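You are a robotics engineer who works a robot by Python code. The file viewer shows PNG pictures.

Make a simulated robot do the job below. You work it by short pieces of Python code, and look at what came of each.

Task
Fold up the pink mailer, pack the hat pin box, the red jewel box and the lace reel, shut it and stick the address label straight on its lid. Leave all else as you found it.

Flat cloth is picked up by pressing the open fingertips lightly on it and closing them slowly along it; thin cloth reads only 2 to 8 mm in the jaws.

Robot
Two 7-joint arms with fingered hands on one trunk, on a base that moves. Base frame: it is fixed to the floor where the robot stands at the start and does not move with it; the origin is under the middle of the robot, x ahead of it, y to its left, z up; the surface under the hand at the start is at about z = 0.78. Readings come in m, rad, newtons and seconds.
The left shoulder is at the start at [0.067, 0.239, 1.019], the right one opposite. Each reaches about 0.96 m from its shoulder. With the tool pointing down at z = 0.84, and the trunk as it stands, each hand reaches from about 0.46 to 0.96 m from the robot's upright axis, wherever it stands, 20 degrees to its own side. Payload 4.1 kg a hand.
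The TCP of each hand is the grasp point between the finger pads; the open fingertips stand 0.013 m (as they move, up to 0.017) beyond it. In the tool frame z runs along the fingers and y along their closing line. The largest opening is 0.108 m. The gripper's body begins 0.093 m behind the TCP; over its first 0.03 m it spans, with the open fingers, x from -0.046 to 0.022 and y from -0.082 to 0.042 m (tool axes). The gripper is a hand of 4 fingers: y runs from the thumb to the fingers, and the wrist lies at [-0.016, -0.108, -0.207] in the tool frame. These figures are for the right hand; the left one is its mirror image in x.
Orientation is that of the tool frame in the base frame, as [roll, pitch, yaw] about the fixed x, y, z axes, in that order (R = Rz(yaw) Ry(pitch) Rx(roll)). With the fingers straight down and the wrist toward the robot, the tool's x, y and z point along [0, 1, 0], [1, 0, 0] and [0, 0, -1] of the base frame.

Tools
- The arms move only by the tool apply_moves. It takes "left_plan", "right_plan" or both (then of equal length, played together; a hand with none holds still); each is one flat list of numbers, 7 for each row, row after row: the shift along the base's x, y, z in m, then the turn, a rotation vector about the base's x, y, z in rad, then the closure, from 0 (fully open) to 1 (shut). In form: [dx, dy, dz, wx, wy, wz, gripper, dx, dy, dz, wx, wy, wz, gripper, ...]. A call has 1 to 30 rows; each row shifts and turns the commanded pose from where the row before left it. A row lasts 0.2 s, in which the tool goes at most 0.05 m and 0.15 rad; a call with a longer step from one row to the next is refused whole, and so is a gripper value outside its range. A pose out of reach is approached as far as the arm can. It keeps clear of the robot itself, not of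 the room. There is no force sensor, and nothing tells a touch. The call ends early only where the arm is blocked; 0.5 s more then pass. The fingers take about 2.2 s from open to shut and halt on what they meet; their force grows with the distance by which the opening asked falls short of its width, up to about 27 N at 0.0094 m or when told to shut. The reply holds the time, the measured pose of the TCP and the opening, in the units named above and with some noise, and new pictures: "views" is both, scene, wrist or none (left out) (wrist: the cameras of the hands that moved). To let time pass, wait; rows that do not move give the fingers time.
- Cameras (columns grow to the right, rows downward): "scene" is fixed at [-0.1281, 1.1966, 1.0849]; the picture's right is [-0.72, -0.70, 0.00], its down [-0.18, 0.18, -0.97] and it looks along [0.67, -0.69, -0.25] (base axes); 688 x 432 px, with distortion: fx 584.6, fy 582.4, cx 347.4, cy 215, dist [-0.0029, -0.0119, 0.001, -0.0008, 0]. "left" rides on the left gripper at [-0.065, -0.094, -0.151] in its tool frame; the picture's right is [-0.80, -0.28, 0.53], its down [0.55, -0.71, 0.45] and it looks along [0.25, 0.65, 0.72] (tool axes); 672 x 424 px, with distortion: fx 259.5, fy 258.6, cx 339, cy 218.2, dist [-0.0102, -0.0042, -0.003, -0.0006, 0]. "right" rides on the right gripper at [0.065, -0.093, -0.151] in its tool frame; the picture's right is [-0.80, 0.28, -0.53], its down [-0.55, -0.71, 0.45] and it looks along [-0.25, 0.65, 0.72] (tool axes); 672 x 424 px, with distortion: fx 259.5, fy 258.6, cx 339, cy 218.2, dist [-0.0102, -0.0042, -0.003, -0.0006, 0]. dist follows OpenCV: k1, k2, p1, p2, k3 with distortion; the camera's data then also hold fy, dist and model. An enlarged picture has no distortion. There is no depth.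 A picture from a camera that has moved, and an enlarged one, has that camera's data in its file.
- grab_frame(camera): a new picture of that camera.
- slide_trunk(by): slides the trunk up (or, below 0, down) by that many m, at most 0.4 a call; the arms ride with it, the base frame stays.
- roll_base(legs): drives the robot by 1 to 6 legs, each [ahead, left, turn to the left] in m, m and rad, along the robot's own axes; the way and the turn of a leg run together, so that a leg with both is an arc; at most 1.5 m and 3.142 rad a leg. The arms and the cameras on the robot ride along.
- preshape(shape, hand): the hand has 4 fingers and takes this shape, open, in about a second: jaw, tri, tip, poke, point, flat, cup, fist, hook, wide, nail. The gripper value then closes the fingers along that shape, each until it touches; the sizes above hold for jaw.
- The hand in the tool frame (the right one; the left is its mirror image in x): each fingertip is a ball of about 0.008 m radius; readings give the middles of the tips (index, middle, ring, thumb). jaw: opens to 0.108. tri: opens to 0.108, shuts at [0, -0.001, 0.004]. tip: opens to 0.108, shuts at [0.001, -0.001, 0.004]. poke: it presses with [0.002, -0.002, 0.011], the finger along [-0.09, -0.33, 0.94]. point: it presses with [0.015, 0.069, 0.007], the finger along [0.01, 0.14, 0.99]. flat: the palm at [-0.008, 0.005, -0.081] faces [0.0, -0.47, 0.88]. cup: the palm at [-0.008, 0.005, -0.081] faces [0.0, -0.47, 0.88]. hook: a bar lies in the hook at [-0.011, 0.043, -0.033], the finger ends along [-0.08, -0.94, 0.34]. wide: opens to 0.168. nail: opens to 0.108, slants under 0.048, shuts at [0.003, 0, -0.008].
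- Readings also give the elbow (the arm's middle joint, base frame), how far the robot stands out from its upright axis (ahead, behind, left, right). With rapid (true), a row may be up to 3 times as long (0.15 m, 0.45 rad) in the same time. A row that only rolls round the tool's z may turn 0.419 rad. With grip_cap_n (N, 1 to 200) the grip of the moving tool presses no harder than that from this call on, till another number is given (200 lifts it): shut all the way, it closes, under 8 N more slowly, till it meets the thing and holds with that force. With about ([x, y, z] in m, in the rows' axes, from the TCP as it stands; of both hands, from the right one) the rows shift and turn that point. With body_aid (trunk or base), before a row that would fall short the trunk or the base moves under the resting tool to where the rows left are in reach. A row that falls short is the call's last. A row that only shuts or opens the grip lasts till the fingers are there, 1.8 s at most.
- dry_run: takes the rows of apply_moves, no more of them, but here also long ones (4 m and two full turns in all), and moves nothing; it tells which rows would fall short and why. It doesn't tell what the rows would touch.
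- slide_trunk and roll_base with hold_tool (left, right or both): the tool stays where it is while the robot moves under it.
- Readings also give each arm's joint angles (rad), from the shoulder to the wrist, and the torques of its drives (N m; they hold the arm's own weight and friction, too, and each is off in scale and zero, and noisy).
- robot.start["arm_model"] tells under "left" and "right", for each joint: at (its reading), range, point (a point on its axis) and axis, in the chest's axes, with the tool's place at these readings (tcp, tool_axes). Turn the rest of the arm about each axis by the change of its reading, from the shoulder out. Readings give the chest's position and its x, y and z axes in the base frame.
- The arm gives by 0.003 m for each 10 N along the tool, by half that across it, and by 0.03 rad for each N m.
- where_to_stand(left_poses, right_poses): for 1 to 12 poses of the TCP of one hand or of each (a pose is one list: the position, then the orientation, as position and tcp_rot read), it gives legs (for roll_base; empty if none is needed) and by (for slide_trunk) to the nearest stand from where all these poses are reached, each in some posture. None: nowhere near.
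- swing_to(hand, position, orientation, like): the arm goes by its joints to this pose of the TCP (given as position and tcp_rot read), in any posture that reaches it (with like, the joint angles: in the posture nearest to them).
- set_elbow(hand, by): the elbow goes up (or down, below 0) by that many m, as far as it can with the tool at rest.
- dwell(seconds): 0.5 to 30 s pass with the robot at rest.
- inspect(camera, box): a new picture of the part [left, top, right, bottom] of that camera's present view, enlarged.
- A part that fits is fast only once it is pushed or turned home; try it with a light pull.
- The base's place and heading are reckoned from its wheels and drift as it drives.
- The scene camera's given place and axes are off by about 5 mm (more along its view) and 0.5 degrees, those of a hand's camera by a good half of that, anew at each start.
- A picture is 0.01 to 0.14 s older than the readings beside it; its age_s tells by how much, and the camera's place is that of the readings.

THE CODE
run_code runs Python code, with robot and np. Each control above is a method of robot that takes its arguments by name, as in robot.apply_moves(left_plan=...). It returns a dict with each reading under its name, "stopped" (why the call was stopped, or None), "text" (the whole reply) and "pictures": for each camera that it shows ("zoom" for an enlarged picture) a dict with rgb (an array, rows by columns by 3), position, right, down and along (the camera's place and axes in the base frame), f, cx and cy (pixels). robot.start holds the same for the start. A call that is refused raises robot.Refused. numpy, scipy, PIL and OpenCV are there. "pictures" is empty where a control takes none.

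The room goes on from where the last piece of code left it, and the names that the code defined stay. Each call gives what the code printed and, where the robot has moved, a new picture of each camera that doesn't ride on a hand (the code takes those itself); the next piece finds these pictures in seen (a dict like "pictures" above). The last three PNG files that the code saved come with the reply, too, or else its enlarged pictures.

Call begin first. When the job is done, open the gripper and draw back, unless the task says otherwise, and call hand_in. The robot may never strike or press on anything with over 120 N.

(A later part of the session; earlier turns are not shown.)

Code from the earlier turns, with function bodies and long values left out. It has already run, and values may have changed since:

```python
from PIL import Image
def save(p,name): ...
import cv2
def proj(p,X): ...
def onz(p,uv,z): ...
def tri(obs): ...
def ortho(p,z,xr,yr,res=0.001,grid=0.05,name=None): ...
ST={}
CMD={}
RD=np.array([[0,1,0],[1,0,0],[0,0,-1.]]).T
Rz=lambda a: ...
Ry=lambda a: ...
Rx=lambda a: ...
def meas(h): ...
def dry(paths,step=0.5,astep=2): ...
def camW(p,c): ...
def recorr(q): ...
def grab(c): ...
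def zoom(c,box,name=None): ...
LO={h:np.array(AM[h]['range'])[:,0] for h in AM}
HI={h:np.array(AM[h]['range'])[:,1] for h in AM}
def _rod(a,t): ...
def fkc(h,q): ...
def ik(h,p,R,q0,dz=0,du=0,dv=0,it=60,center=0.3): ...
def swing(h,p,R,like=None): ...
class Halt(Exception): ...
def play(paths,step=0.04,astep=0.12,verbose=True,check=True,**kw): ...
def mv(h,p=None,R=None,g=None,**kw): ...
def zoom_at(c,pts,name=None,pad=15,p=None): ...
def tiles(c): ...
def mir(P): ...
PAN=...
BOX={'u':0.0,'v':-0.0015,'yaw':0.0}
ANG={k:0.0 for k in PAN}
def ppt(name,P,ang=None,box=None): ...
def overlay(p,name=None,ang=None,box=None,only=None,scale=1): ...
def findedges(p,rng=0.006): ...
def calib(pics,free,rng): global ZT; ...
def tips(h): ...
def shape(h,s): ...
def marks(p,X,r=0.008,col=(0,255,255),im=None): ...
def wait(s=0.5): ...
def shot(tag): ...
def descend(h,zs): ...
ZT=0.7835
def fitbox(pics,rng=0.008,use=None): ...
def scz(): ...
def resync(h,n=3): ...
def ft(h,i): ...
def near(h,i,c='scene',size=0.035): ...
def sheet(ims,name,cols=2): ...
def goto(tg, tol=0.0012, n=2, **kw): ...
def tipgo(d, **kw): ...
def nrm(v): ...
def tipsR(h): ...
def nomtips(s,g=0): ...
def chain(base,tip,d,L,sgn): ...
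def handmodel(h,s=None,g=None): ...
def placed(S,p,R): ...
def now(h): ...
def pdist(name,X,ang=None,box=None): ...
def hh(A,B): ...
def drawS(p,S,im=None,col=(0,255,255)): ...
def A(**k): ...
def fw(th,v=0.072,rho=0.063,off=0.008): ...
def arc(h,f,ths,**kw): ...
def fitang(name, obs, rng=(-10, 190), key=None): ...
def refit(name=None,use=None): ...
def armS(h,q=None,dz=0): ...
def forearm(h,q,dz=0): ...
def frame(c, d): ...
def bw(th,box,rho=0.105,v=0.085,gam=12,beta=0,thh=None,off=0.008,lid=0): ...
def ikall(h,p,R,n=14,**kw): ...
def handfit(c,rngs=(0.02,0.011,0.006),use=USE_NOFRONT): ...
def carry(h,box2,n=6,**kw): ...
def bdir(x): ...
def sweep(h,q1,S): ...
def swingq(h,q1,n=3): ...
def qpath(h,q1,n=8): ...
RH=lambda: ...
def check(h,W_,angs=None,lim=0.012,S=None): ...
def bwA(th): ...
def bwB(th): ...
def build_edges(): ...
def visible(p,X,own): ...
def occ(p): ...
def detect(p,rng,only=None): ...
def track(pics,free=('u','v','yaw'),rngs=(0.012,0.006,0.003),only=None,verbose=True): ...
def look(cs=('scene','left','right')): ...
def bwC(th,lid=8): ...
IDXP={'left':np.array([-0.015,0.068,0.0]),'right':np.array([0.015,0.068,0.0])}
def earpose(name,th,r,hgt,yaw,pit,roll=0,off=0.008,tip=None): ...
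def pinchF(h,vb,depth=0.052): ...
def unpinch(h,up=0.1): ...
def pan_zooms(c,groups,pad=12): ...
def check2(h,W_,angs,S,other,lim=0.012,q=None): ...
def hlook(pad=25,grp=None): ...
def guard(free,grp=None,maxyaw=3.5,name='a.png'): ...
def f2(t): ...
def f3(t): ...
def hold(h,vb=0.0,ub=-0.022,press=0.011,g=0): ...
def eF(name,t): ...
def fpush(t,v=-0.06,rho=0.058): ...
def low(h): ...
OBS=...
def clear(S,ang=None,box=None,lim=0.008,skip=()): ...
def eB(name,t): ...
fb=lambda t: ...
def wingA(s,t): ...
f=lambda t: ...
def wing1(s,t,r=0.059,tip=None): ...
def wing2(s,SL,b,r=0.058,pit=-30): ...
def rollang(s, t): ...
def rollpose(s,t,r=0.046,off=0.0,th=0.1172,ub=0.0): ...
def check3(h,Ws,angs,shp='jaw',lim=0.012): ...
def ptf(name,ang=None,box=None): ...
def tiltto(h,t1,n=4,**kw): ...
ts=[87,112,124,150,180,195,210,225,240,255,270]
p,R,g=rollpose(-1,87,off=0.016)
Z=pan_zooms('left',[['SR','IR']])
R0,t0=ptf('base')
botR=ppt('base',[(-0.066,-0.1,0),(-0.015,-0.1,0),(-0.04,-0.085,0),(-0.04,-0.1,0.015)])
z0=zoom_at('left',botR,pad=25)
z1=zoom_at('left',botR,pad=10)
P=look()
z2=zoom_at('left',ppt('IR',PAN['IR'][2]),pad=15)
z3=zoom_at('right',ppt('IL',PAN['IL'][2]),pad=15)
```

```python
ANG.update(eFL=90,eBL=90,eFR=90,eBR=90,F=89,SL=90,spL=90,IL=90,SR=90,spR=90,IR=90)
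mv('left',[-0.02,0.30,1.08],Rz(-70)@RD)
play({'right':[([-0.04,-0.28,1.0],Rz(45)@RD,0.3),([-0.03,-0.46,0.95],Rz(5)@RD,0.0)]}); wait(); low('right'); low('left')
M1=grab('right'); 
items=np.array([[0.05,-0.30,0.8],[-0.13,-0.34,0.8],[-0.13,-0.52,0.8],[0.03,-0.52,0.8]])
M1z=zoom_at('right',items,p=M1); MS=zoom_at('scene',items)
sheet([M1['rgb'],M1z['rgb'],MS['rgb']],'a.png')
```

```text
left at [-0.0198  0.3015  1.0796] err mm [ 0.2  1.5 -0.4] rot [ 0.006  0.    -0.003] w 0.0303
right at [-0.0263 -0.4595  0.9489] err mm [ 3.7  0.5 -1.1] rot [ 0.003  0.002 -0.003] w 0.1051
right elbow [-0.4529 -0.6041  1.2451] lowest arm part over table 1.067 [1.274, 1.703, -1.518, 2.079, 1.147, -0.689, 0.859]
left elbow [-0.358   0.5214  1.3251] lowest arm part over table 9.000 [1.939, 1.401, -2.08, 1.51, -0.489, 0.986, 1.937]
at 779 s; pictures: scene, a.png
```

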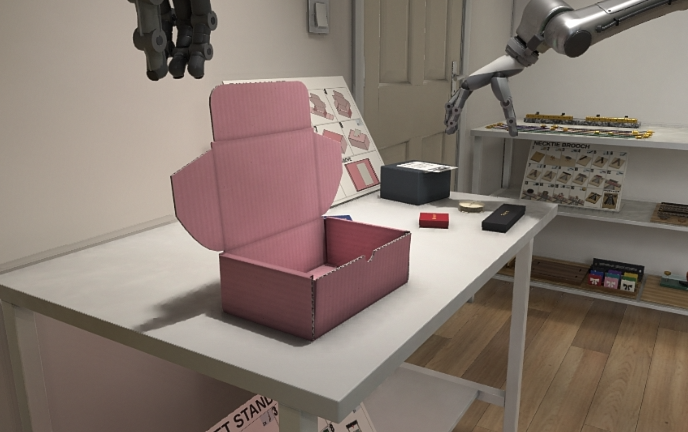

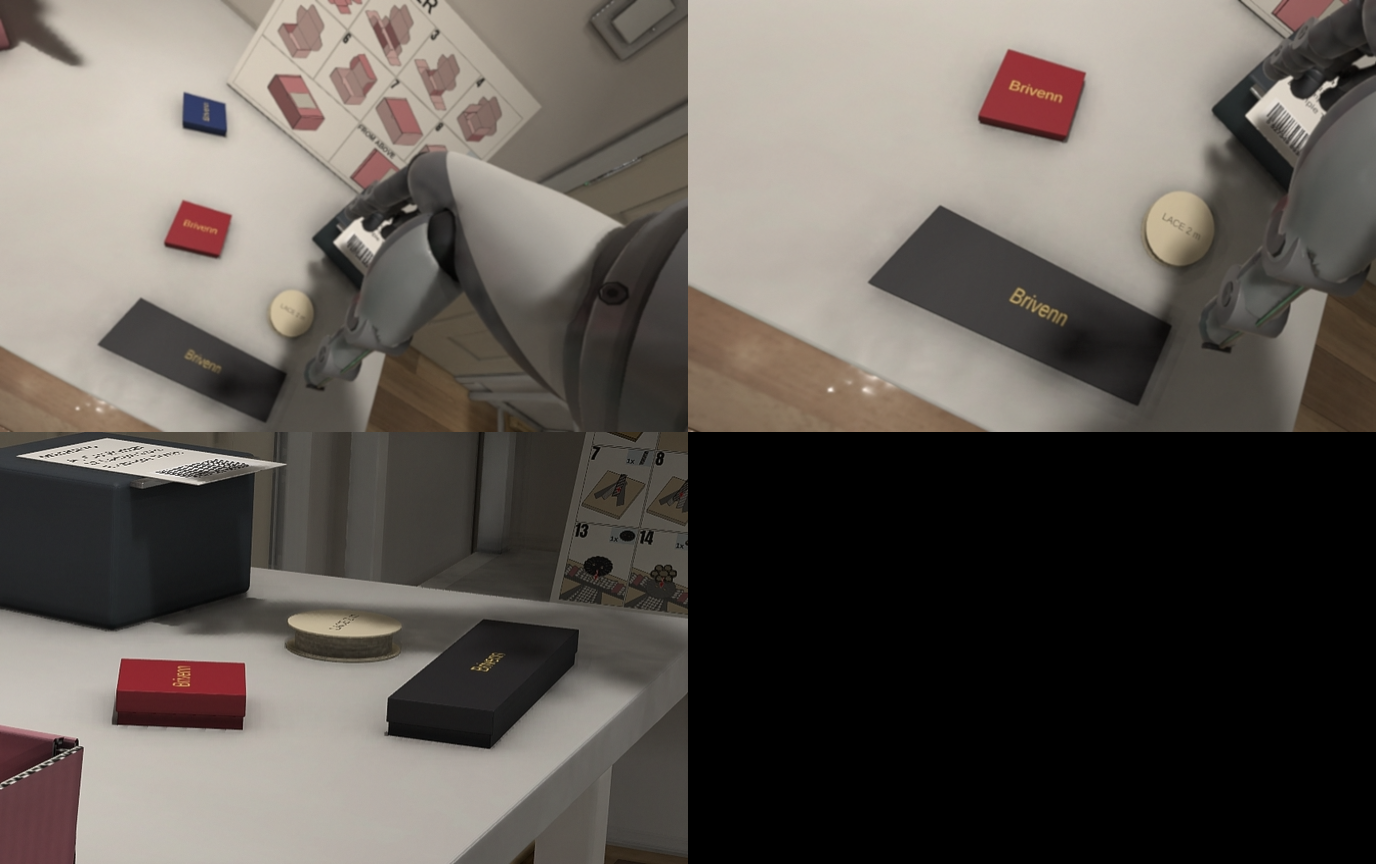

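```python
pinc=[tri([(M1z,a),(MS,b)]) for a,b in [((252,206),(388,266)),((181,283),(493,277)),((454,405),(579,198)),((483,326),(483,188))]]
redc=[tri([(M1z,a),(MS,b)]) for a,b in [((320,50),(117,258)),((291,119),(245,262)),((379,136),(245,231)),((397,73),(121,227))]]
print(pinc);print(redc);print(tri([(M1z,(491,228)),(MS,(345,191))]))
a=ortho(M1z,0.80,(-0.15,0.07),(-0.54,-0.28),res=0.0004,grid=0.02); Image.fromarray(a).save('a.png')
```

```text
[(array([-0.077 , -0.3528,  0.7957]), [array([ 1.2, -2.1]), array([3. , 0.8])]), (array([-0.1219, -0.3551,  0.7971]), [array([ 2.4, -3.9]), array([4.6, 0.5])]), (array([-0.1113, -0.5228,  0.794 ]), [array([ 1.1, -5. ]), array([5.5, 0. ])]), (array([-0.0665, -0.5186,  0.7937]), [array([ 1. , -4.1]), array([5.3, 0.7])])]
[(array([ 0.0293, -0.3078,  0.7951]), [array([-0.1,  0.1]), array([-0.2, -0.1])]), (array([-0.0221, -0.3301,  0.7946]), [array([ 1.2, -2.3]), array([3.6, 1.6])]), (array([ 0.0008, -0.3816,  0.7942]), [array([ 0.1, -0.2]), array([0.4, 0.2])]), (array([ 0.0519, -0.3595,  0.7943]), [array([-0.1,  0.3]), array([-0.4, -0.3])])]
(array([-0.0065, -0.492 ,  0.79  ]), [array([ 0.7, -2.2]), array([3.3, 1.1])])
at 779 s; pictures: a.png
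```

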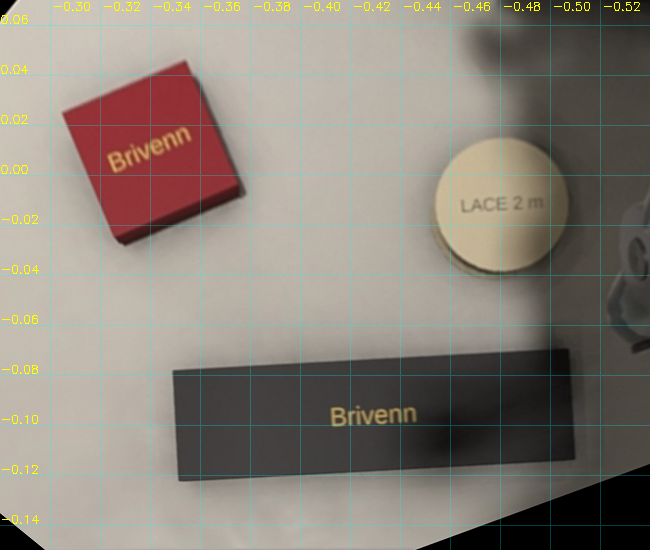

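```python
for nm,bt,tp in [('pin',(491,315),(493,277)),('red',(243,296),(245,262)),('reel',(345,229),(345,203))]:
    X=np.ravel(onz(MS,[bt],0.78)); zs=np.arange(0.78,0.82,0.0005); z=zs[np.argmin([abs(proj(MS,[X[0],X[1],z])[0][1]-tp[1]) for z in zs])]; print(nm,X,z)
goto({'right':(np.array([-0.095,-0.432,0.87]),Rz(3)@RD)}); low('right')
M2=grab('right'); M2z=zoom_at('right',np.array([[-0.07,-0.35,0.8],[-0.125,-0.35,0.8],[-0.12,-0.50,0.8],[-0.06,-0.5,0.8],[0.03,-0.31,0.8]]),p=M2)
a=ortho(M2,0.798,(-0.15,0.07),(-0.54,-0.28),res=0.0004,grid=0.02); b=ortho(M1z,0.798,(-0.15,0.07),(-0.54,-0.28),res=0.0004,grid=0.02)
Image.fromarray(np.hstack([a,b])).save('a.png'); save(M2z,'b.png')
```

```text
pin [-0.1197 -0.357   0.78  ] 0.7964999999999982
red [-0.0203 -0.3297  0.78  ] 0.7949999999999984
reel [-0.0171 -0.4606  0.78  ] 0.7924999999999986
right at [-0.0946 -0.4311  0.8693] err [ 0.4  0.9 -0.7]
right elbow [-0.4688 -0.6116  1.2248] lowest arm part over table 0.988 [1.016, 1.728, -1.541, 2.248, 0.632, -0.634, 1.288]
at 781 s; pictures: scene, a.png, b.png
```

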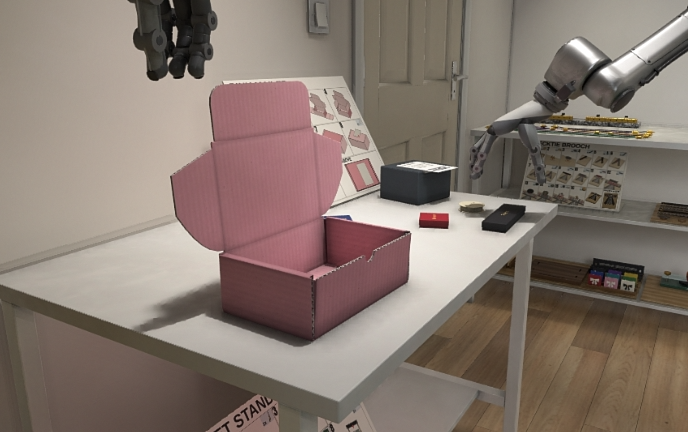

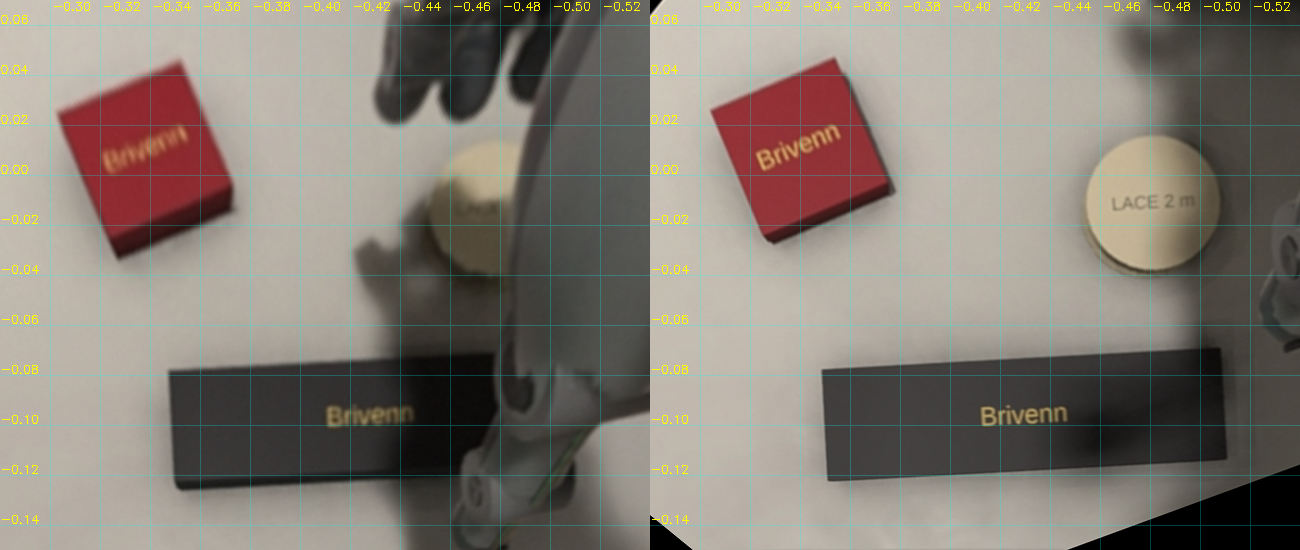

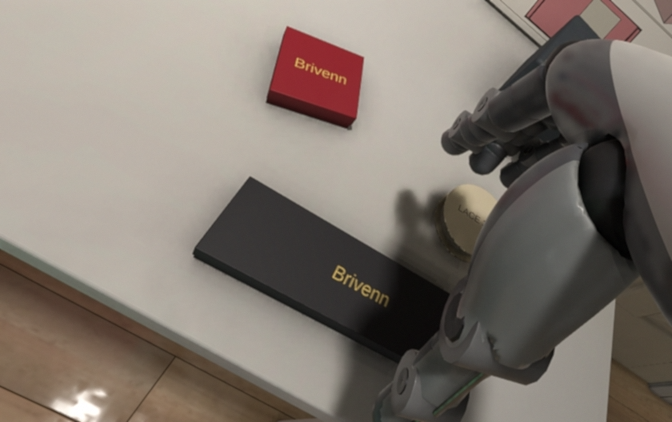

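```python
OBS['pin']=((-0.096,-0.430,0.788),(0.0225,0.081,0.0085),3.1); OBS['red']=((0.011,-0.34,0.7875),(0.0275,0.0275,0.0078),22.5); OBS['reel']=((-0.011,-0.482,0.787),(0.0275,0.0275,0.0075),0)
for ub in (0.01,0.015,0.02,0.025):
    R=Rz(BOX['yaw'])@RD; p=ppt('base',[(ub,0.004,0.0145)])[0]
    print(ub,clear(placed(handmodel('right','jaw',0.5),p,R),lim=0.012,skip=['base']))
R=Rz(3.1)@RD; p=np.array([-0.096,-0.430,0.7945])+R@[0.004,0,0]
mv('right',g=0.39,verbose=False); goto({'right':(p+[0,0,0.025],R)},step=0.025)
print(clear(now('right'),lim=0.02))
descend('right',[0.803,0.7945]); wait(); print(tips('right'))
z0=zoom_at('scene',items); z1=grab('right')
play({'right':[(None,None,0.55),(None,None,0.8)]},grip_cap_n=12); wait(); print(tips('right'),ST['right_grip_width'])
descend('right',[0.80,0.81,0.825]); wait(); print(ST['right_grip_width'])
z2=zoom_at('scene',items); z3=grab('right')
sheet([z['rgb'] for z in (z0,z1,z2,z3)],'a.png')
```

```text
0.01 ['B~index 3', 'B~middle 3', 'B~ring -3', 'lid~index 8', 'lid~middle 8', 'lid~ring 3', 'table~index tip 6']
0.015 ['B~index -2', 'B~middle -2', 'B~ring -8', 'lid~index 3', 'lid~middle 3', 'lid~ring -2', 'table~index tip 6']
0.02 ['B~index tip 7', 'B~index -7', 'B~middle tip 7', 'B~middle -7', 'B~ring tip 7', 'B~ring -10', 'lid~index -2', 'lid~middle -2', 'lid~ring -6', 'lid~palm 12', 'table~index tip 6']
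0.025 ['B~index tip 2', 'B~index -11', 'B~middle tip 2', 'B~middle -11', 'B~ring tip 2', 'B~ring -11', 'lid~index -6', 'lid~middle -6', 'lid~ring -9', 'lid~palm 7', 'table~index tip 6']
right at [-0.0969 -0.4284  0.8203] err [-0.7 -2.4  0.8]
['!pin~index tip 18']
0.8030 meas 0.8043 tips z [0.8005 0.8007 0.8051 0.801 ] tq [10.56, 13.97, 7.17, 1.76, -1.22, 0.12, 0.01]
0.7945 meas 0.7947 tips z [0.7908 0.791  0.7955 0.7915] tq [10.97, 13.63, 7.05, 1.99, -1.14, 0.26, -0.07]
[[-0.0575 -0.4179  0.7912]
 [-0.0557 -0.4353  0.7914]
 [-0.054  -0.4534  0.7959]
 [-0.1362 -0.4347  0.7919]]
right at [-0.0969 -0.4275  0.7948] err mm [-0.7 -1.5  0.3] rot [ 0.003 -0.009  0.005] w 0.039
[[-0.07   -0.4171  0.7911]
 [-0.0697 -0.4364  0.7907]
 [-0.0691 -0.4537  0.7941]
 [-0.1259 -0.4308  0.7908]] 0.0397
0.8000 meas 0.7991 tips z [0.7956 0.7952 0.7994 0.7953] tq [12.09, 13.55, 7.7, 1.82, -1.05, 0.21, -0.08]
0.8100 meas 0.8102 tips z [0.8067 0.8063 0.8105 0.8064] tq [11.77, 12.71, 7.22, 1.3, -1.06, 0.05, -0.01]
0.8250 meas 0.8260 tips z [0.8224 0.8221 0.8263 0.8223] tq [11.37, 12.78, 7.68, 1.08, -1.15, 0.22, -0.1]
0.0399
at 793 s; pictures: scene, a.png
```

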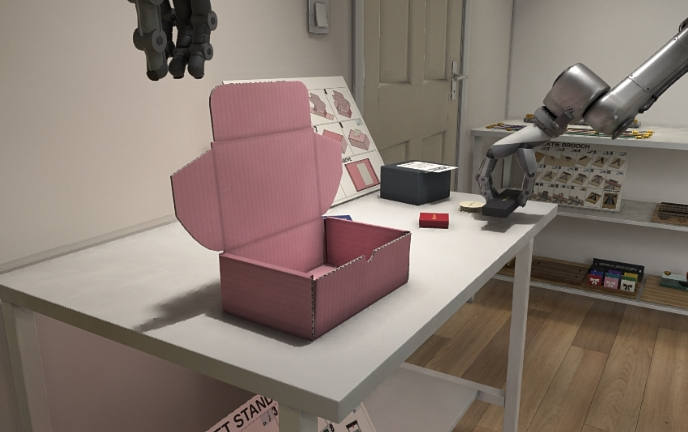

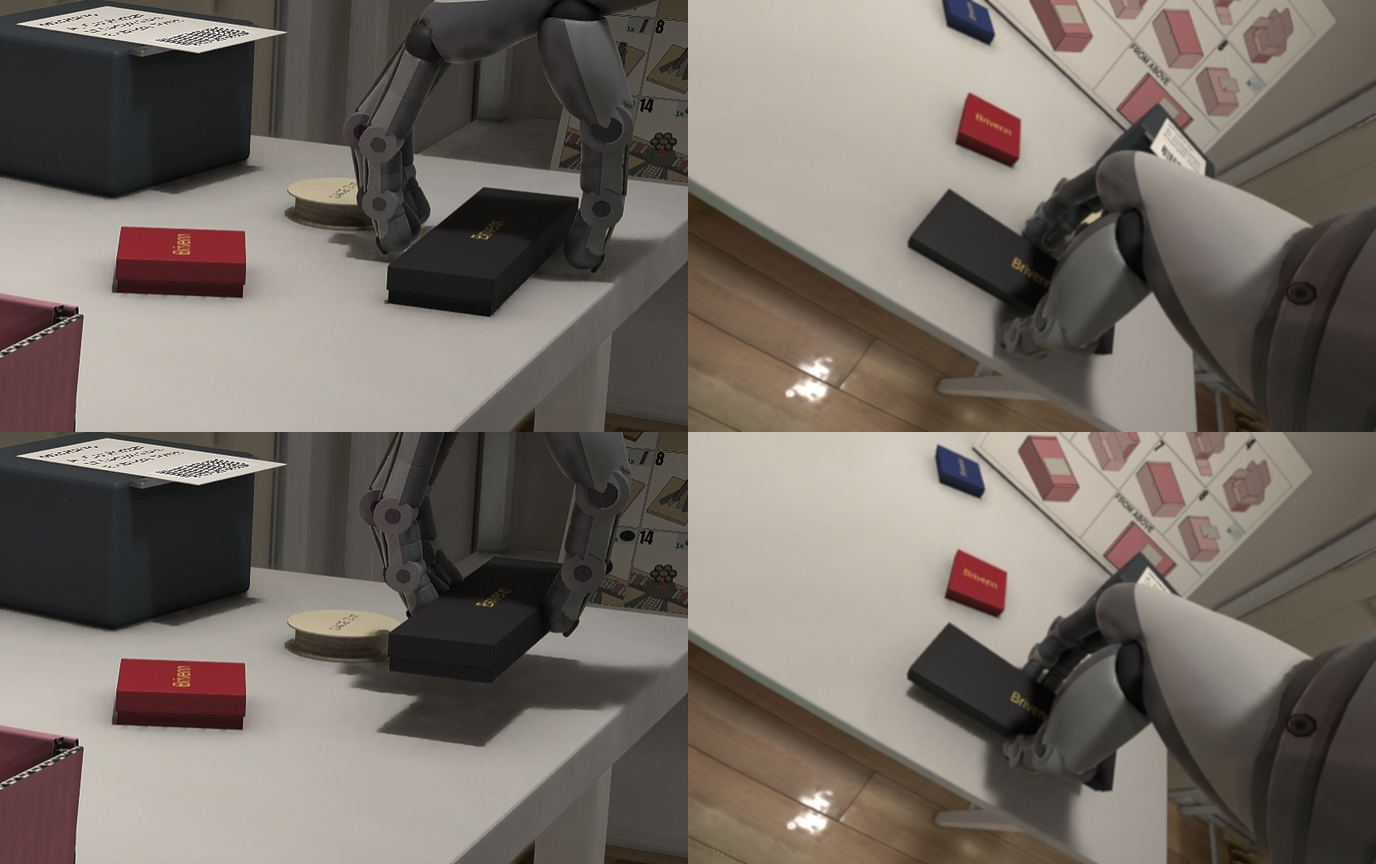

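```python
R=Rz(BOX['yaw'])@RD; pp=ppt('base',[(0.001,0.0025,0.0152)])[0]
play({'right':[(CMD['right'][0]*[1,1,0]+[0,0,0.92],None,None),([-0.05,-0.2,0.925],R,None),(pp+[-0.005,0,0.12],R,None)]},step=0.035); low('right')
goto({'right':(pp+[0,0,0.085],R)},step=0.02); low('right')
g=grab('right'); zt=meas('right')[0][2]+0.002
S=zoom_at('scene',ppt('base',[(-0.07,0.11,0),(0.07,0.11,0.12),(0.07,-0.11,0.12),(-0.07,-0.11,0)]))
top=np.array([[-0.0225,-0.081],[0.0225,-0.081],[0.0225,0.081],[-0.0225,0.081]]); T3=ppt('base',np.c_[top,np.full(4,zt-ZT)])
def poly(p,X,im=None,col=(0,255,255)):
    im=p['rgb'].copy() if im is None else im; Q=np.vstack([np.linspace(X[i],X[(i+1)%len(X)],6) for i in range(len(X))])
    cv2.polylines(im,[(proj(p,Q)*16).astype(np.int32)],True,col,1,cv2.LINE_AA,4); return im
sheet([poly(g,T3,overlay(g)),poly(S,T3,overlay(S))],'a.png')
```

```text
right at [-0.0068  0.0672  0.9207] err mm [3.4 0.4 2. ] rot [-0.004 -0.005  0.006] w 0.0392
right elbow [-0.1587 -0.2846  1.1641] lowest arm part over table 1.038 [1.515, 0.499, -1.489, 1.901, 0.859, -1.51, 1.838]
right at [-0.0048  0.0666  0.8833] err [ 0.5 -0.1 -0.4]
right elbow [-0.1617 -0.2823  1.1425] lowest arm part over table 1.001 [1.464, 0.475, -1.534, 1.864, 0.794, -1.477, 1.859]
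at 801 s; pictures: scene, a.png
```

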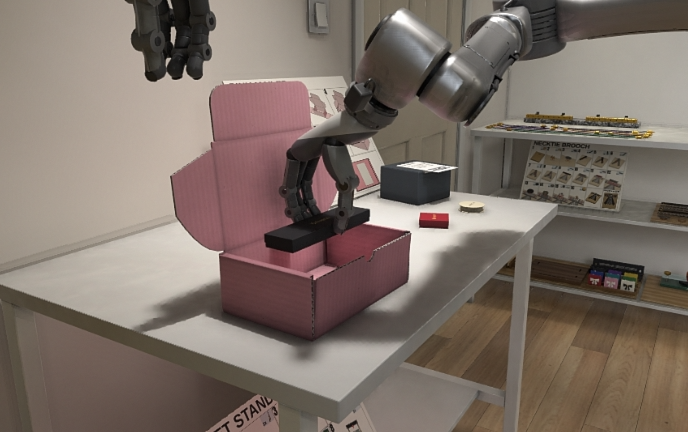

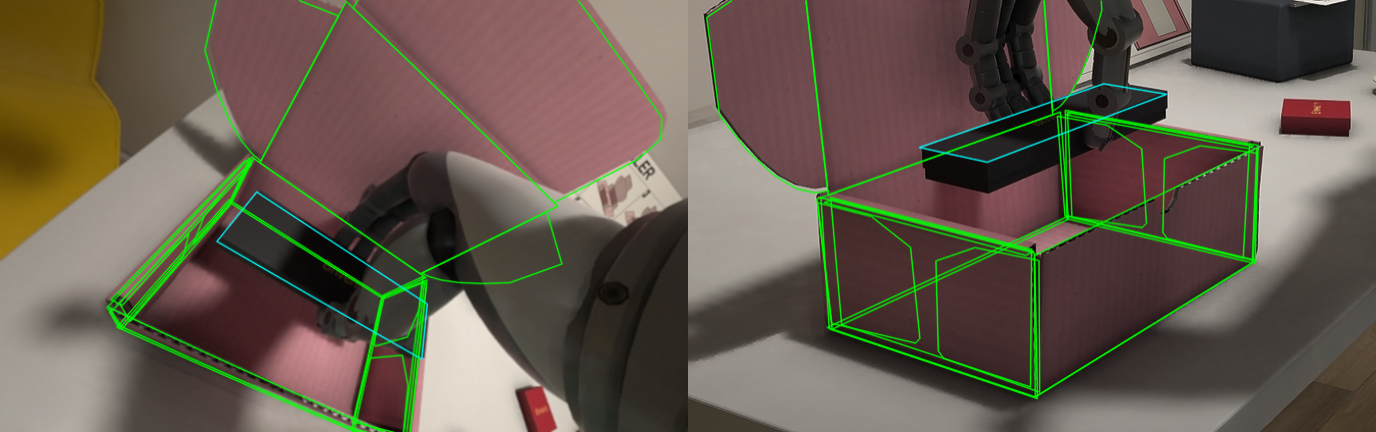

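```python
print(LO['right'],HI['right'])
play({'right':[(pp+[0,0,0.02],R,None)]},step=0.02); wait()
print(clear(now('right'),lim=0.012,skip=['base']))
descend('right',[pp[2]+0.006,pp[2]+0.002,pp[2]-0.0005]); wait()
mv('right',g=0.5); wait(); print(tips('right'))
descend('right',[0.82]); mv('right',CMD['right'][0]+[-0.005,0,0.08],step=0.03); wait()
g=grab('right'); T3=ppt('base',np.c_[top,np.full(4,0.0165)])
sheet([poly(g,T3,overlay(g))],'a.png',cols=1)
def mind(S,ang=None,skip=('base',)):
    return min((pdist(k,S[:,:3],ang)-S[:,3]).min() for k in PAN if k not in skip)
S=handmodel('right','point',0); res=[]
for yaw in (0,20,40,60,75,90):
  for pit in (-20,-10,0,10):
    for roll in (-15,0,15):
        R=Rz(BOX['yaw']+yaw)@Ry(pit)@Rx(roll)@RD
        res.append((round(min(mind(placed(S,ppt('base',[(u,0,0.011)])[0]-R@IDXP['right'],R)) for u in (-0.036,0.0135)),4),yaw,pit,roll))
print(sorted(res)[::-1][:8])
```

```text
[-1.1519 -0.4014 -2.5656  0.0349 -2.8623 -2.0071 -3.002 ] [2.9671 2.5656 2.5656 2.5133 2.8623 2.0071 3.002 ]
right at [-0.0038  0.0657  0.8183] err mm [ 1.5 -1.1 -0.4] rot [-0.004 -0.003 -0.   ] w 0.0396
['B~ring 12', 'lid~ring 12']
0.8047 meas 0.8050 tips z [0.8013 0.801  0.8047 0.8014] tq [21.99, 5.42, 8.92, 1.82, -1.86, -0.27, 0.01]
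0.8007 meas 0.8008 tips z [0.7971 0.7968 0.8005 0.7972] tq [21.53, 5.45, 8.9, 1.29, -1.9, -0.25, -0.06]
0.7982 meas 0.7994 tips z [0.7957 0.7955 0.7992 0.7957] tq [21.3, 5.25, 8.4, 2.41, -1.75, -0.14, -0.02]
right at [-0.0026  0.0648  0.7992] err mm [ 2.6 -1.9  1. ] rot [-0.004 -0.003 -0.   ] w 0.0523
[[ 0.0315  0.0716  0.7954]
 [ 0.0307  0.0528  0.7951]
 [ 0.0307  0.0358  0.7983]
 [-0.0377  0.0638  0.7962]]
0.8200 meas 0.8202 tips z [0.8165 0.8161 0.8194 0.8171] tq [22.07, 5.08, 8.72, 1.9, -1.64, -0.18, -0.08]
right at [-0.0086  0.065   0.9007] err mm [ 1.6 -1.7  0.7] rot [-0.004 -0.003 -0.   ] w 0.0538
[(np.float64(0.0109), 90, 10, -15), (np.float64(0.0052), 75, 10, 0), (np.float64(0.005), 90, 0, -15), (np.float64(0.0049), 75, 0, 0), (np.float64(0.0029), 75, 10, -15), (np.float64(0.0008), 60, 10, 0), (np.float64(-0.0025), 90, 10, 0), (np.float64(-0.0029), 90, 0, 0)]
at 809 s; pictures: scene, a.png
```

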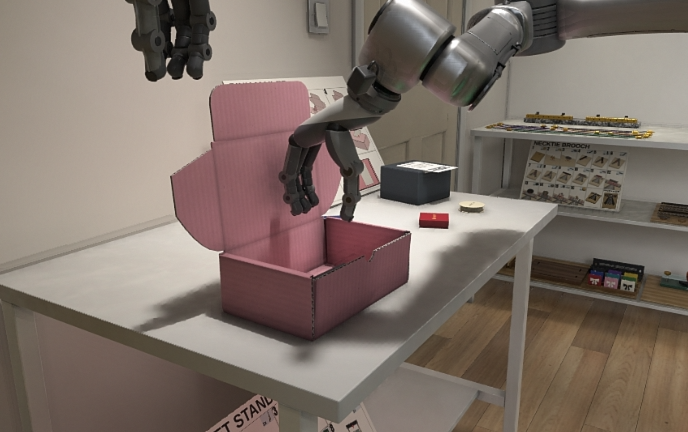

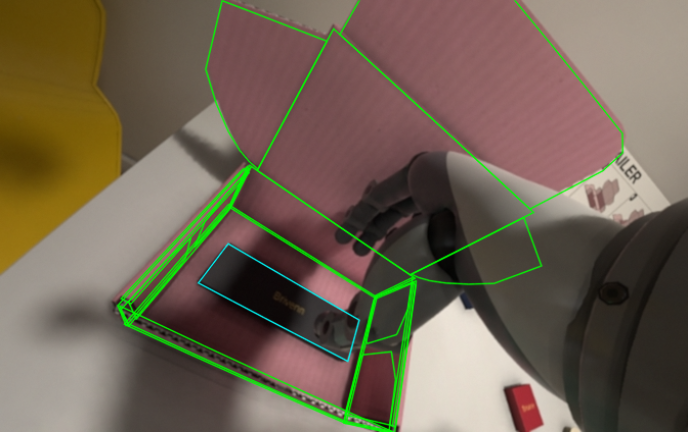

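```python
R=Rz(BOX['yaw']+88)@Ry(7)@Rx(-13)@RD
W_=[(ppt('base',[(u,0,z)])[0]-R@IDXP['right'],R) for u,z in [(-0.037,0.13),(-0.037,0.06),(-0.037,0.0115),(-0.01,0.0115),(0.012,0.0115)]]
mv('right',CMD['right'][0]+[-0.03,-0.03,0.04],verbose=False)
shape('right','point'); 
check('right',W_,S=handmodel('right','point',0),lim=0.012)
play({'right':[(W_[0][0],R,0.0)]}); low('right'); print(tipsR('right'))
```

```text
0 [-0.0343 -0.002   0.9251] e0.000 m0.50 [] palm~index 214
1 [-0.0343 -0.002   0.8551] e0.000 m0.55 [] palm~index 243
2 [-0.0343 -0.002   0.8066] e0.000 m0.60 ['base~index tip 3', 'base~index 12', 'table~index tip 7'] palm~index 271
3 [-0.0074 -0.0033  0.8066] e0.000 m0.69 ['base~index tip 3', 'base~index 12', 'table~index tip 7'] palm~index 273
4 [ 0.0146 -0.0043  0.8066] e0.000 m0.72 ['base~index tip 3', 'base~index 12', 'table~index tip 7'] palm~index 276
right at [-0.0343 -0.0043  0.9245] err mm [ 0.1 -2.4 -0.6] rot [0.007 0.002 0.006] w 0.0
right elbow [-0.2005 -0.3937  1.2359] lowest arm part over table 1.049 [1.639, 0.845, -1.628, 2.025, 1.374, -0.7, 0.056]
[[ 0.0143  0.068   0.    ]
 [-0.0113 -0.0079 -0.0629]
 [-0.0269 -0.0094 -0.066 ]
 [ 0.0112  0.0342 -0.0287]]
at 815 s; pictures: scene
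```

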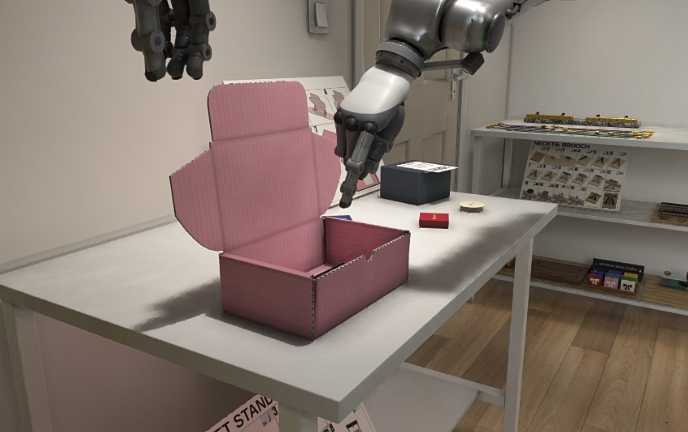

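```python
P=look()
track(P,free=('u','v','yaw','B','lid'),rngs=(0.008,0.005,0.003),only=['SR','SL','flL','flR','tuck','F'])
T3=ppt('base',np.c_[top+[0.002,0],np.full(4,0.0165)])
sheet([overlay(P[0]),poly(P[2],T3,overlay(P[2]))],'a.png')
```

```text
n 260 med 0.97 {'u': -0.006, 'v': 0.0634, 'yaw': -2.7, 'B': 85.0, 'lid': -0.6} {'tuck': 67, 'SR': 18, 'F': 44, 'flL': 37, 'flR': 48, 'SL': 41}
at 815 s; pictures: a.png
```

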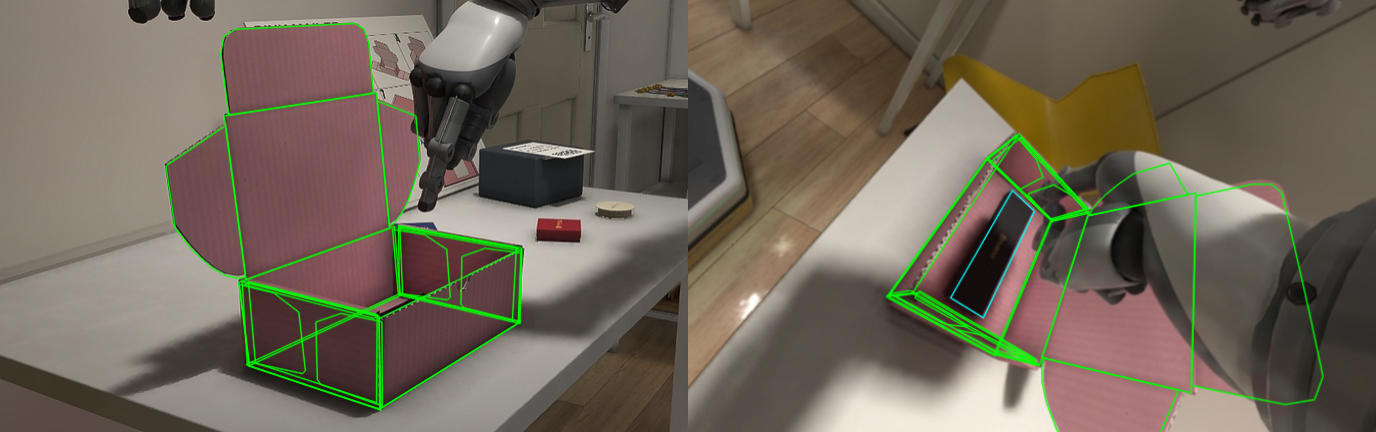

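```python
goto({'right':W_[1]},step=0.025); play({'right':[(*W_[2],None)]},step=0.015); wait()
R0,t0=ptf('base'); print((tips('right')[0]-t0)@R0)
play({'right':[(*W_[3],None),(*W_[4],None)]},step=0.008); wait(); print((tips('right')[0]-t0)@R0)
g1=grab('right')
play({'right':[(W_[4][0]-[0.01,0,0],R,None),(W_[4][0]+[-0.03,0,0.13],R,None)]},step=0.03); wait()
P=look()
track(P,free=('u','v','yaw','B','lid'),rngs=(0.008,0.005,0.003),only=['SR','SL','flL','flR','tuck','F'])
T3=ppt('base',np.c_[top+[0.0425,0],np.full(4,0.0165)])
z=zoom_at('left',ppt('base',PAN['base'][2]),pad=20)
sheet([poly(g1,T3),poly(P[2],T3,overlay(P[2])),poly(z,T3)],'a.png')
```

```text
right at [-0.0336 -0.003   0.8548] err [ 0.8 -1.1 -0.3]
right at [-0.0332 -0.0045  0.8065] err mm [ 1.2 -2.5 -0.1] rot [-0.001 -0.003  0.005] w 0.0
[-0.0359 -0.0017  0.0116]
right at [ 0.0147 -0.0053  0.8072] err mm [ 0.1 -1.   0.6] rot [ 0.001 -0.002  0.006] w 0.0
[ 0.012  -0.0003  0.0124]
right at [-0.015  -0.0069  0.9361] err mm [ 0.4 -2.6 -0.5] rot [0.003 0.003 0.005] w 0.0
n 246 med 0.85 {'u': -0.0054, 'v': 0.0627, 'yaw': -2.7, 'B': 85.1, 'lid': -0.8} {'tuck': 69, 'SR': 22, 'F': 34, 'flL': 38, 'flR': 40, 'SL': 38}
at 824 s; pictures: scene, a.png
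```

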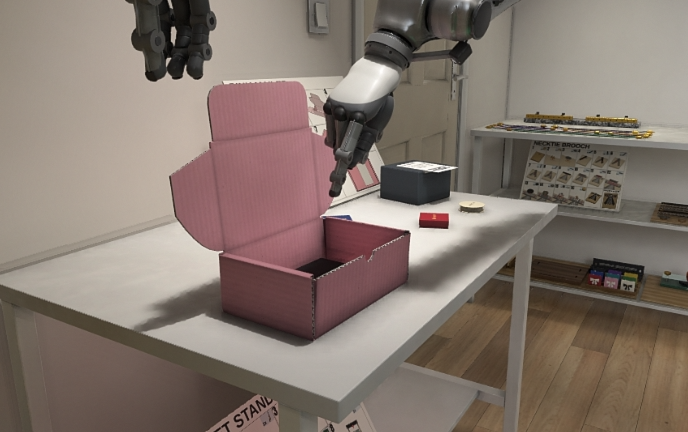

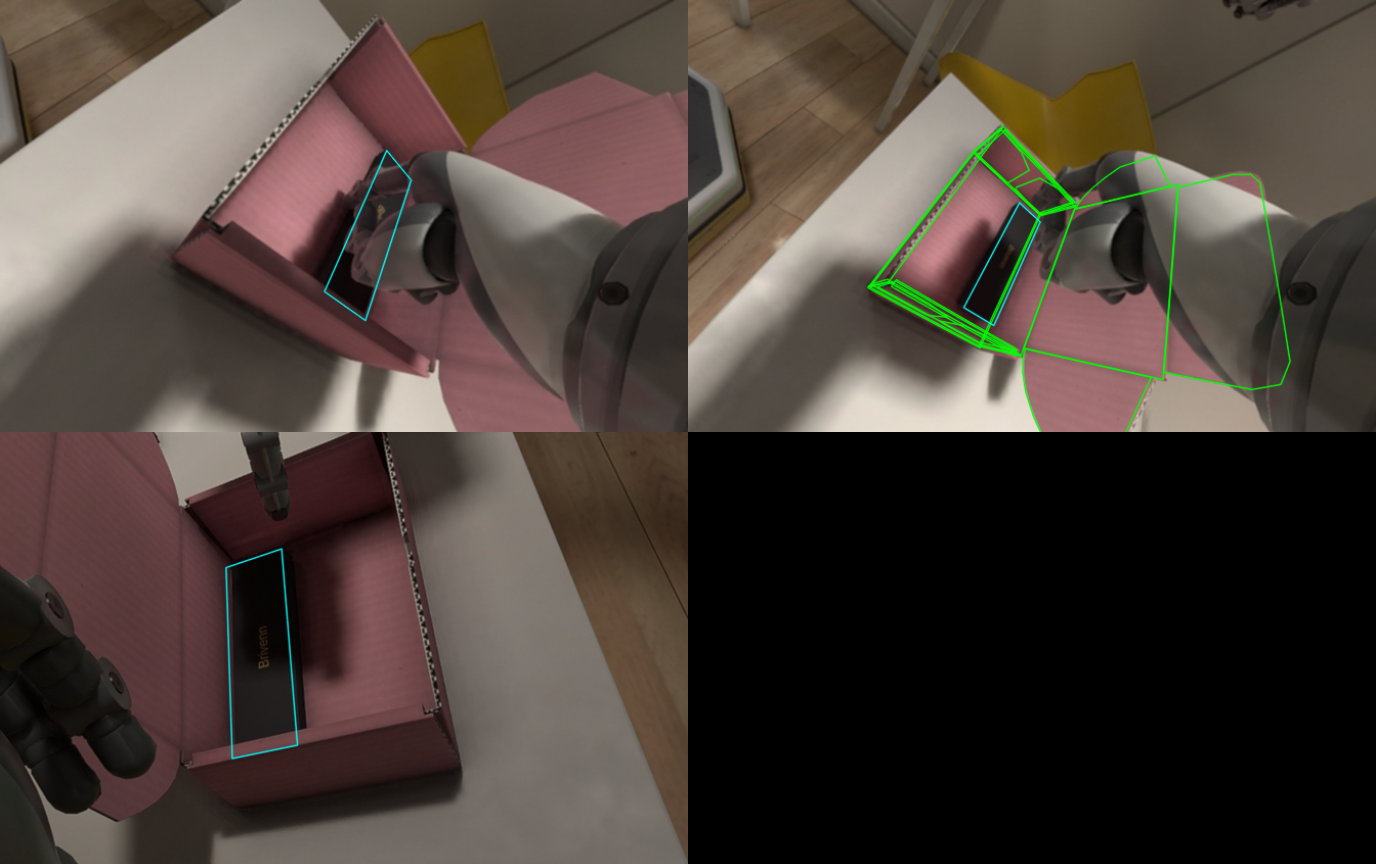

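```python
del OBS['pin']
mv('right',[-0.02,-0.20,0.95],Rz(55)@RD,verbose=False); shape('right','tri')
R=Rz(22.5)@RD; p=np.array([0.011,-0.340,0.7938])+R@[0.002,0.001,0]
play({'right':[(p+[0,0,0.10],R,0.28)]},verbose=False); goto({'right':(p+[0,0,0.03],R)},step=0.025); low('right')
g=grab('right'); sq=np.array([[-1,-1],[1,-1],[1,1],[-1,1]])*0.0275
RT=np.c_[sq,np.zeros(4)]@Rz(22.5).T+[0.011,-0.34,0.7955]
s=zoom_at('scene',items)
sheet([poly(g,RT),poly(s,RT)],'a.png'); print(tips('right'),clear(now('right'),lim=0.02))
```

```text
right at [ 0.011  -0.3383  0.8243] err [-0.2 -0.6  0.5]
right elbow [-0.3484 -0.5691  1.1735] lowest arm part over table 0.942 [1.206, 1.374, -1.653, 1.965, 0.853, -0.522, 0.92]
[[ 0.0509 -0.3121  0.8202]
 [ 0.0581 -0.3298  0.82  ]
 [ 0.0146 -0.3664  0.8831]
 [-0.0309 -0.3603  0.8223]] []
at 832 s; pictures: scene, a.png
```

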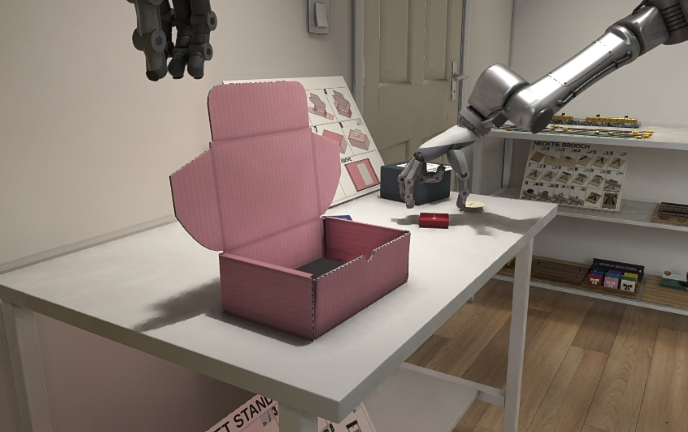

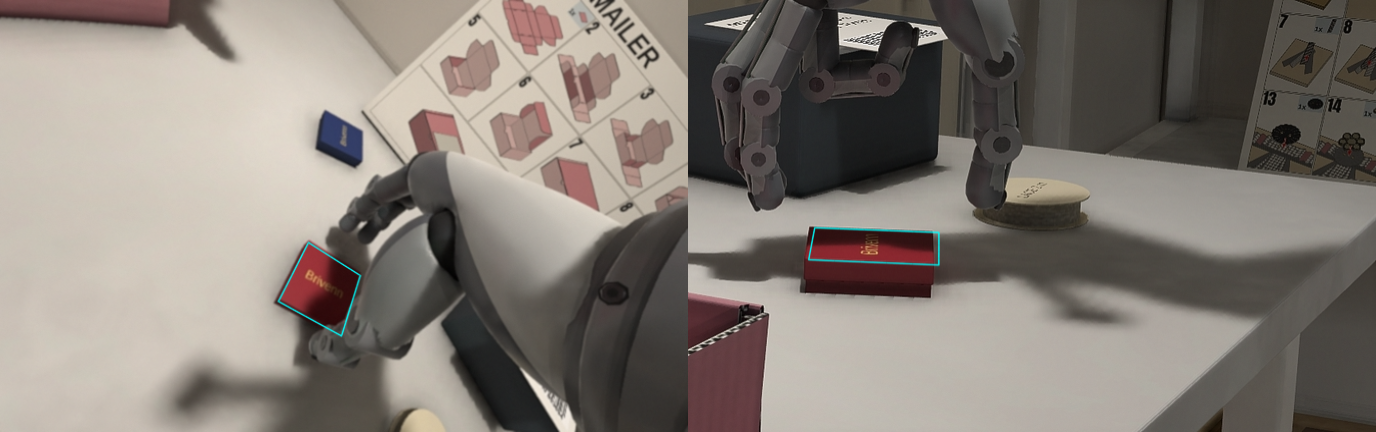

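```python
descend('right',[0.803,0.7938]); wait()
play({'right':[(None,None,0.45),(None,None,0.72)]},grip_cap_n=12); wait(); print(tips('right'),ST['right_grip_width']); zg=meas('right')[0][2]
descend('right',[0.80,0.81,0.825]); wait(); print(ST['right_grip_width'])
s=zoom_at('scene',items)
if ST['right_grip_width']<0.045: raise Halt('lost')
R=Rz(BOX['yaw']+90)@RD; pp=ppt('base',[(-0.014,0.027,zg-0.78)])[0]
print(clear(placed(handmodel('right','tri',0.4),pp,R),lim=0.015,skip=['base']))
play({'right':[(CMD['right'][0]*[1,1,0]+[0,0,0.92],None,None),([-0.03,-0.17,0.925],Rz(60)@RD,None),(pp+[-0.005,0,0.12],R,None)]},step=0.035,verbose=False)
goto({'right':(pp+[0,0,0.07],R)},step=0.02); low('right')
g=grab('right'); z=zoom_at('left',ppt('base',PAN['base'][2]),pad=30)
RT=ppt('base',np.c_[sq+[-0.012,0.026],np.full(4,0.0155+0.07)])
sheet([s['rgb'],poly(g,RT),poly(z,RT)],'a.png')
```

```text
0.8030 meas 0.8027 tips z [0.7988 0.7986 0.8615 0.8005] tq [16.95, 10.25, 8.94, 0.73, -1.06, 0.6, -0.06]
0.7938 meas 0.7934 tips z [0.7895 0.7893 0.8521 0.7912] tq [16.5, 10.87, 8.78, 0.59, -1.18, 0.66, -0.07]
right at [ 0.0093 -0.3381  0.7935] err mm [-1.9 -0.3 -0.3] rot [ 0.004 -0.001  0.003] w 0.0502
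[[ 0.0352 -0.3162  0.7906]
 [ 0.0435 -0.3328  0.7892]
 [ 0.0138 -0.3655  0.863 ]
 [-0.0199 -0.3534  0.7908]] 0.0495
0.8000 meas 0.8004 tips z [0.7974 0.796  0.8715 0.7976] tq [17.59, 9.58, 8.56, 0.96, -1.1, 0.57, -0.04]
0.8100 meas 0.8097 tips z [0.8068 0.8053 0.8808 0.8068] tq [17.08, 9.85, 8.44, 0.17, -1.02, 0.71, -0.14]
0.8250 meas 0.8249 tips z [0.8219 0.8205 0.8961 0.8221] tq [17.12, 8.9, 8.92, 0.41, -1.12, 0.65, -0.08]
0.0494
['eFL~index 13', 'eFL~middle 14', 'spL~index 14', 'spL~middle 14', 'IL~index 9', 'IL~middle 9', 'table~index tip 5']
right at [-0.0175  0.0891  0.8671] err [ 0.6 -1.2  0. ]
right elbow [-0.1645 -0.3112  1.1821] lowest arm part over table 0.986 [1.555, 0.578, -1.564, 1.66, 1.752, -0.648, -0.23]
at 848 s; pictures: scene, a.png
```

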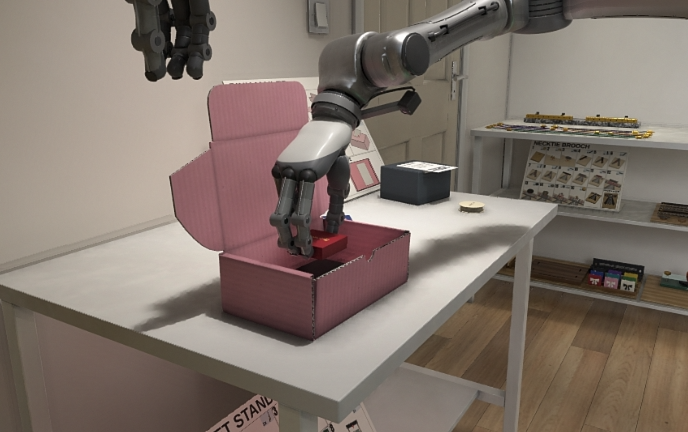

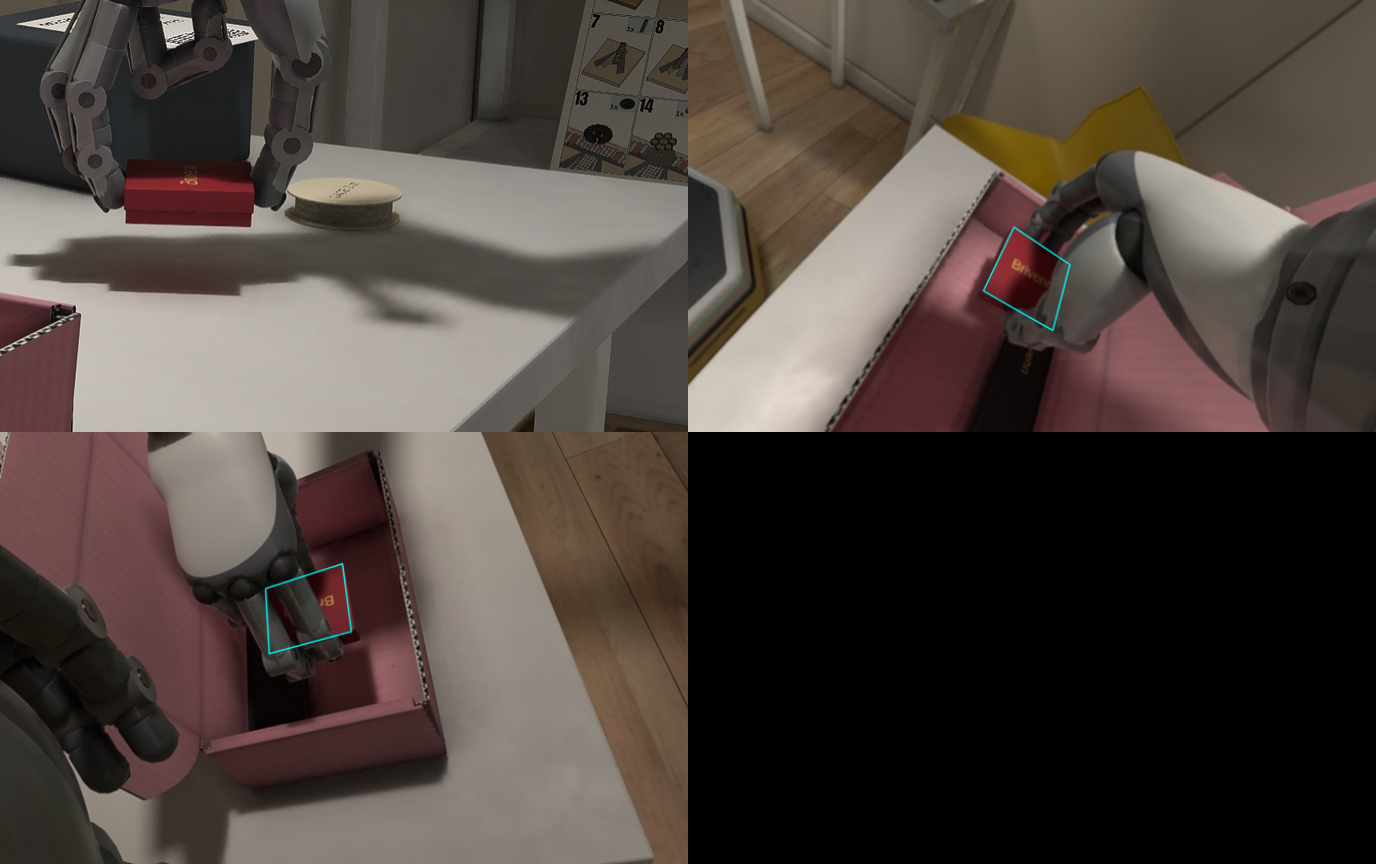

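```python
pp=pp+[-0.002,0,0]
play({'right':[(pp+[0,0,0.022],R,None)]},step=0.02,verbose=False); wait()
descend('right',[pp[2]+0.008,pp[2]+0.002,pp[2]-0.0005]); wait()
mv('right',g=0.41); wait(); R0,t0=ptf('base'); print((tips('right')-t0)@R0)
descend('right',[pp[2]+0.027]); del OBS['red']
mv('right',g=0.62,verbose=False)
w=0.108*0.38/2+0.0075
Pn=lambda vf,z: ppt('base',[(-0.015,vf-w,z)])[0]
print(clear(placed(handmodel('right','tri',0.62),Pn(-0.016,0.015),R),lim=0.015,skip=['base']))
goto({'right':(Pn(-0.016,0.04),R)},step=0.02); z0=zoom_at('left',ppt('base',PAN['base'][2]),pad=30); g0=grab('right')
RT=ppt('base',np.c_[sq+[-0.014,0.026],np.full(4,0.0155)])
sheet([poly(z0,RT),poly(g0,RT)],'a.png'); print((tips('right')-t0)@R0)
```

```text
0.8051 meas 0.8059 tips z [0.8014 0.8023 0.8772 0.8033] tq [22.81, 6.95, 8.21, 0.67, -1.0, 0.91, -0.03]
0.7991 meas 0.7993 tips z [0.7948 0.7957 0.8706 0.7967] tq [22.54, 6.62, 8.81, 0.36, -0.94, 0.8, -0.04]
0.7966 meas 0.7973 tips z [0.7928 0.7937 0.8686 0.7947] tq [23.18, 7.09, 8.85, 0.99, -0.86, 0.91, -0.01]
right at [-0.0184  0.089   0.7972] err mm [ 1.7 -1.3  0.6] rot [-0.004 -0.004  0.002] w 0.0634
[[-0.0223  0.0647  0.0082]
 [-0.0051  0.0657  0.0097]
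 [ 0.0122  0.0177  0.0743]
 [-0.0099 -0.0137  0.0104]]
0.8241 meas 0.8249 tips z [0.8194 0.8209 0.8855 0.8216] tq [22.69, 5.99, 9.46, -0.61, -0.86, 0.78, -0.15]
['eFR~thumb 6', 'SR~thumb 5', 'spR~thumb -1', 'IR~thumb -1', 'table~index tip 6']
right at [-0.0228  0.0205  0.8241] err [-0.4  1.1  0.6]
[[-0.0246 -0.0152  0.0363]
 [-0.0061 -0.0158  0.0363]
 [ 0.011  -0.05    0.1012]
 [-0.0132 -0.0717  0.0377]]
at 859 s; pictures: scene, a.png
```

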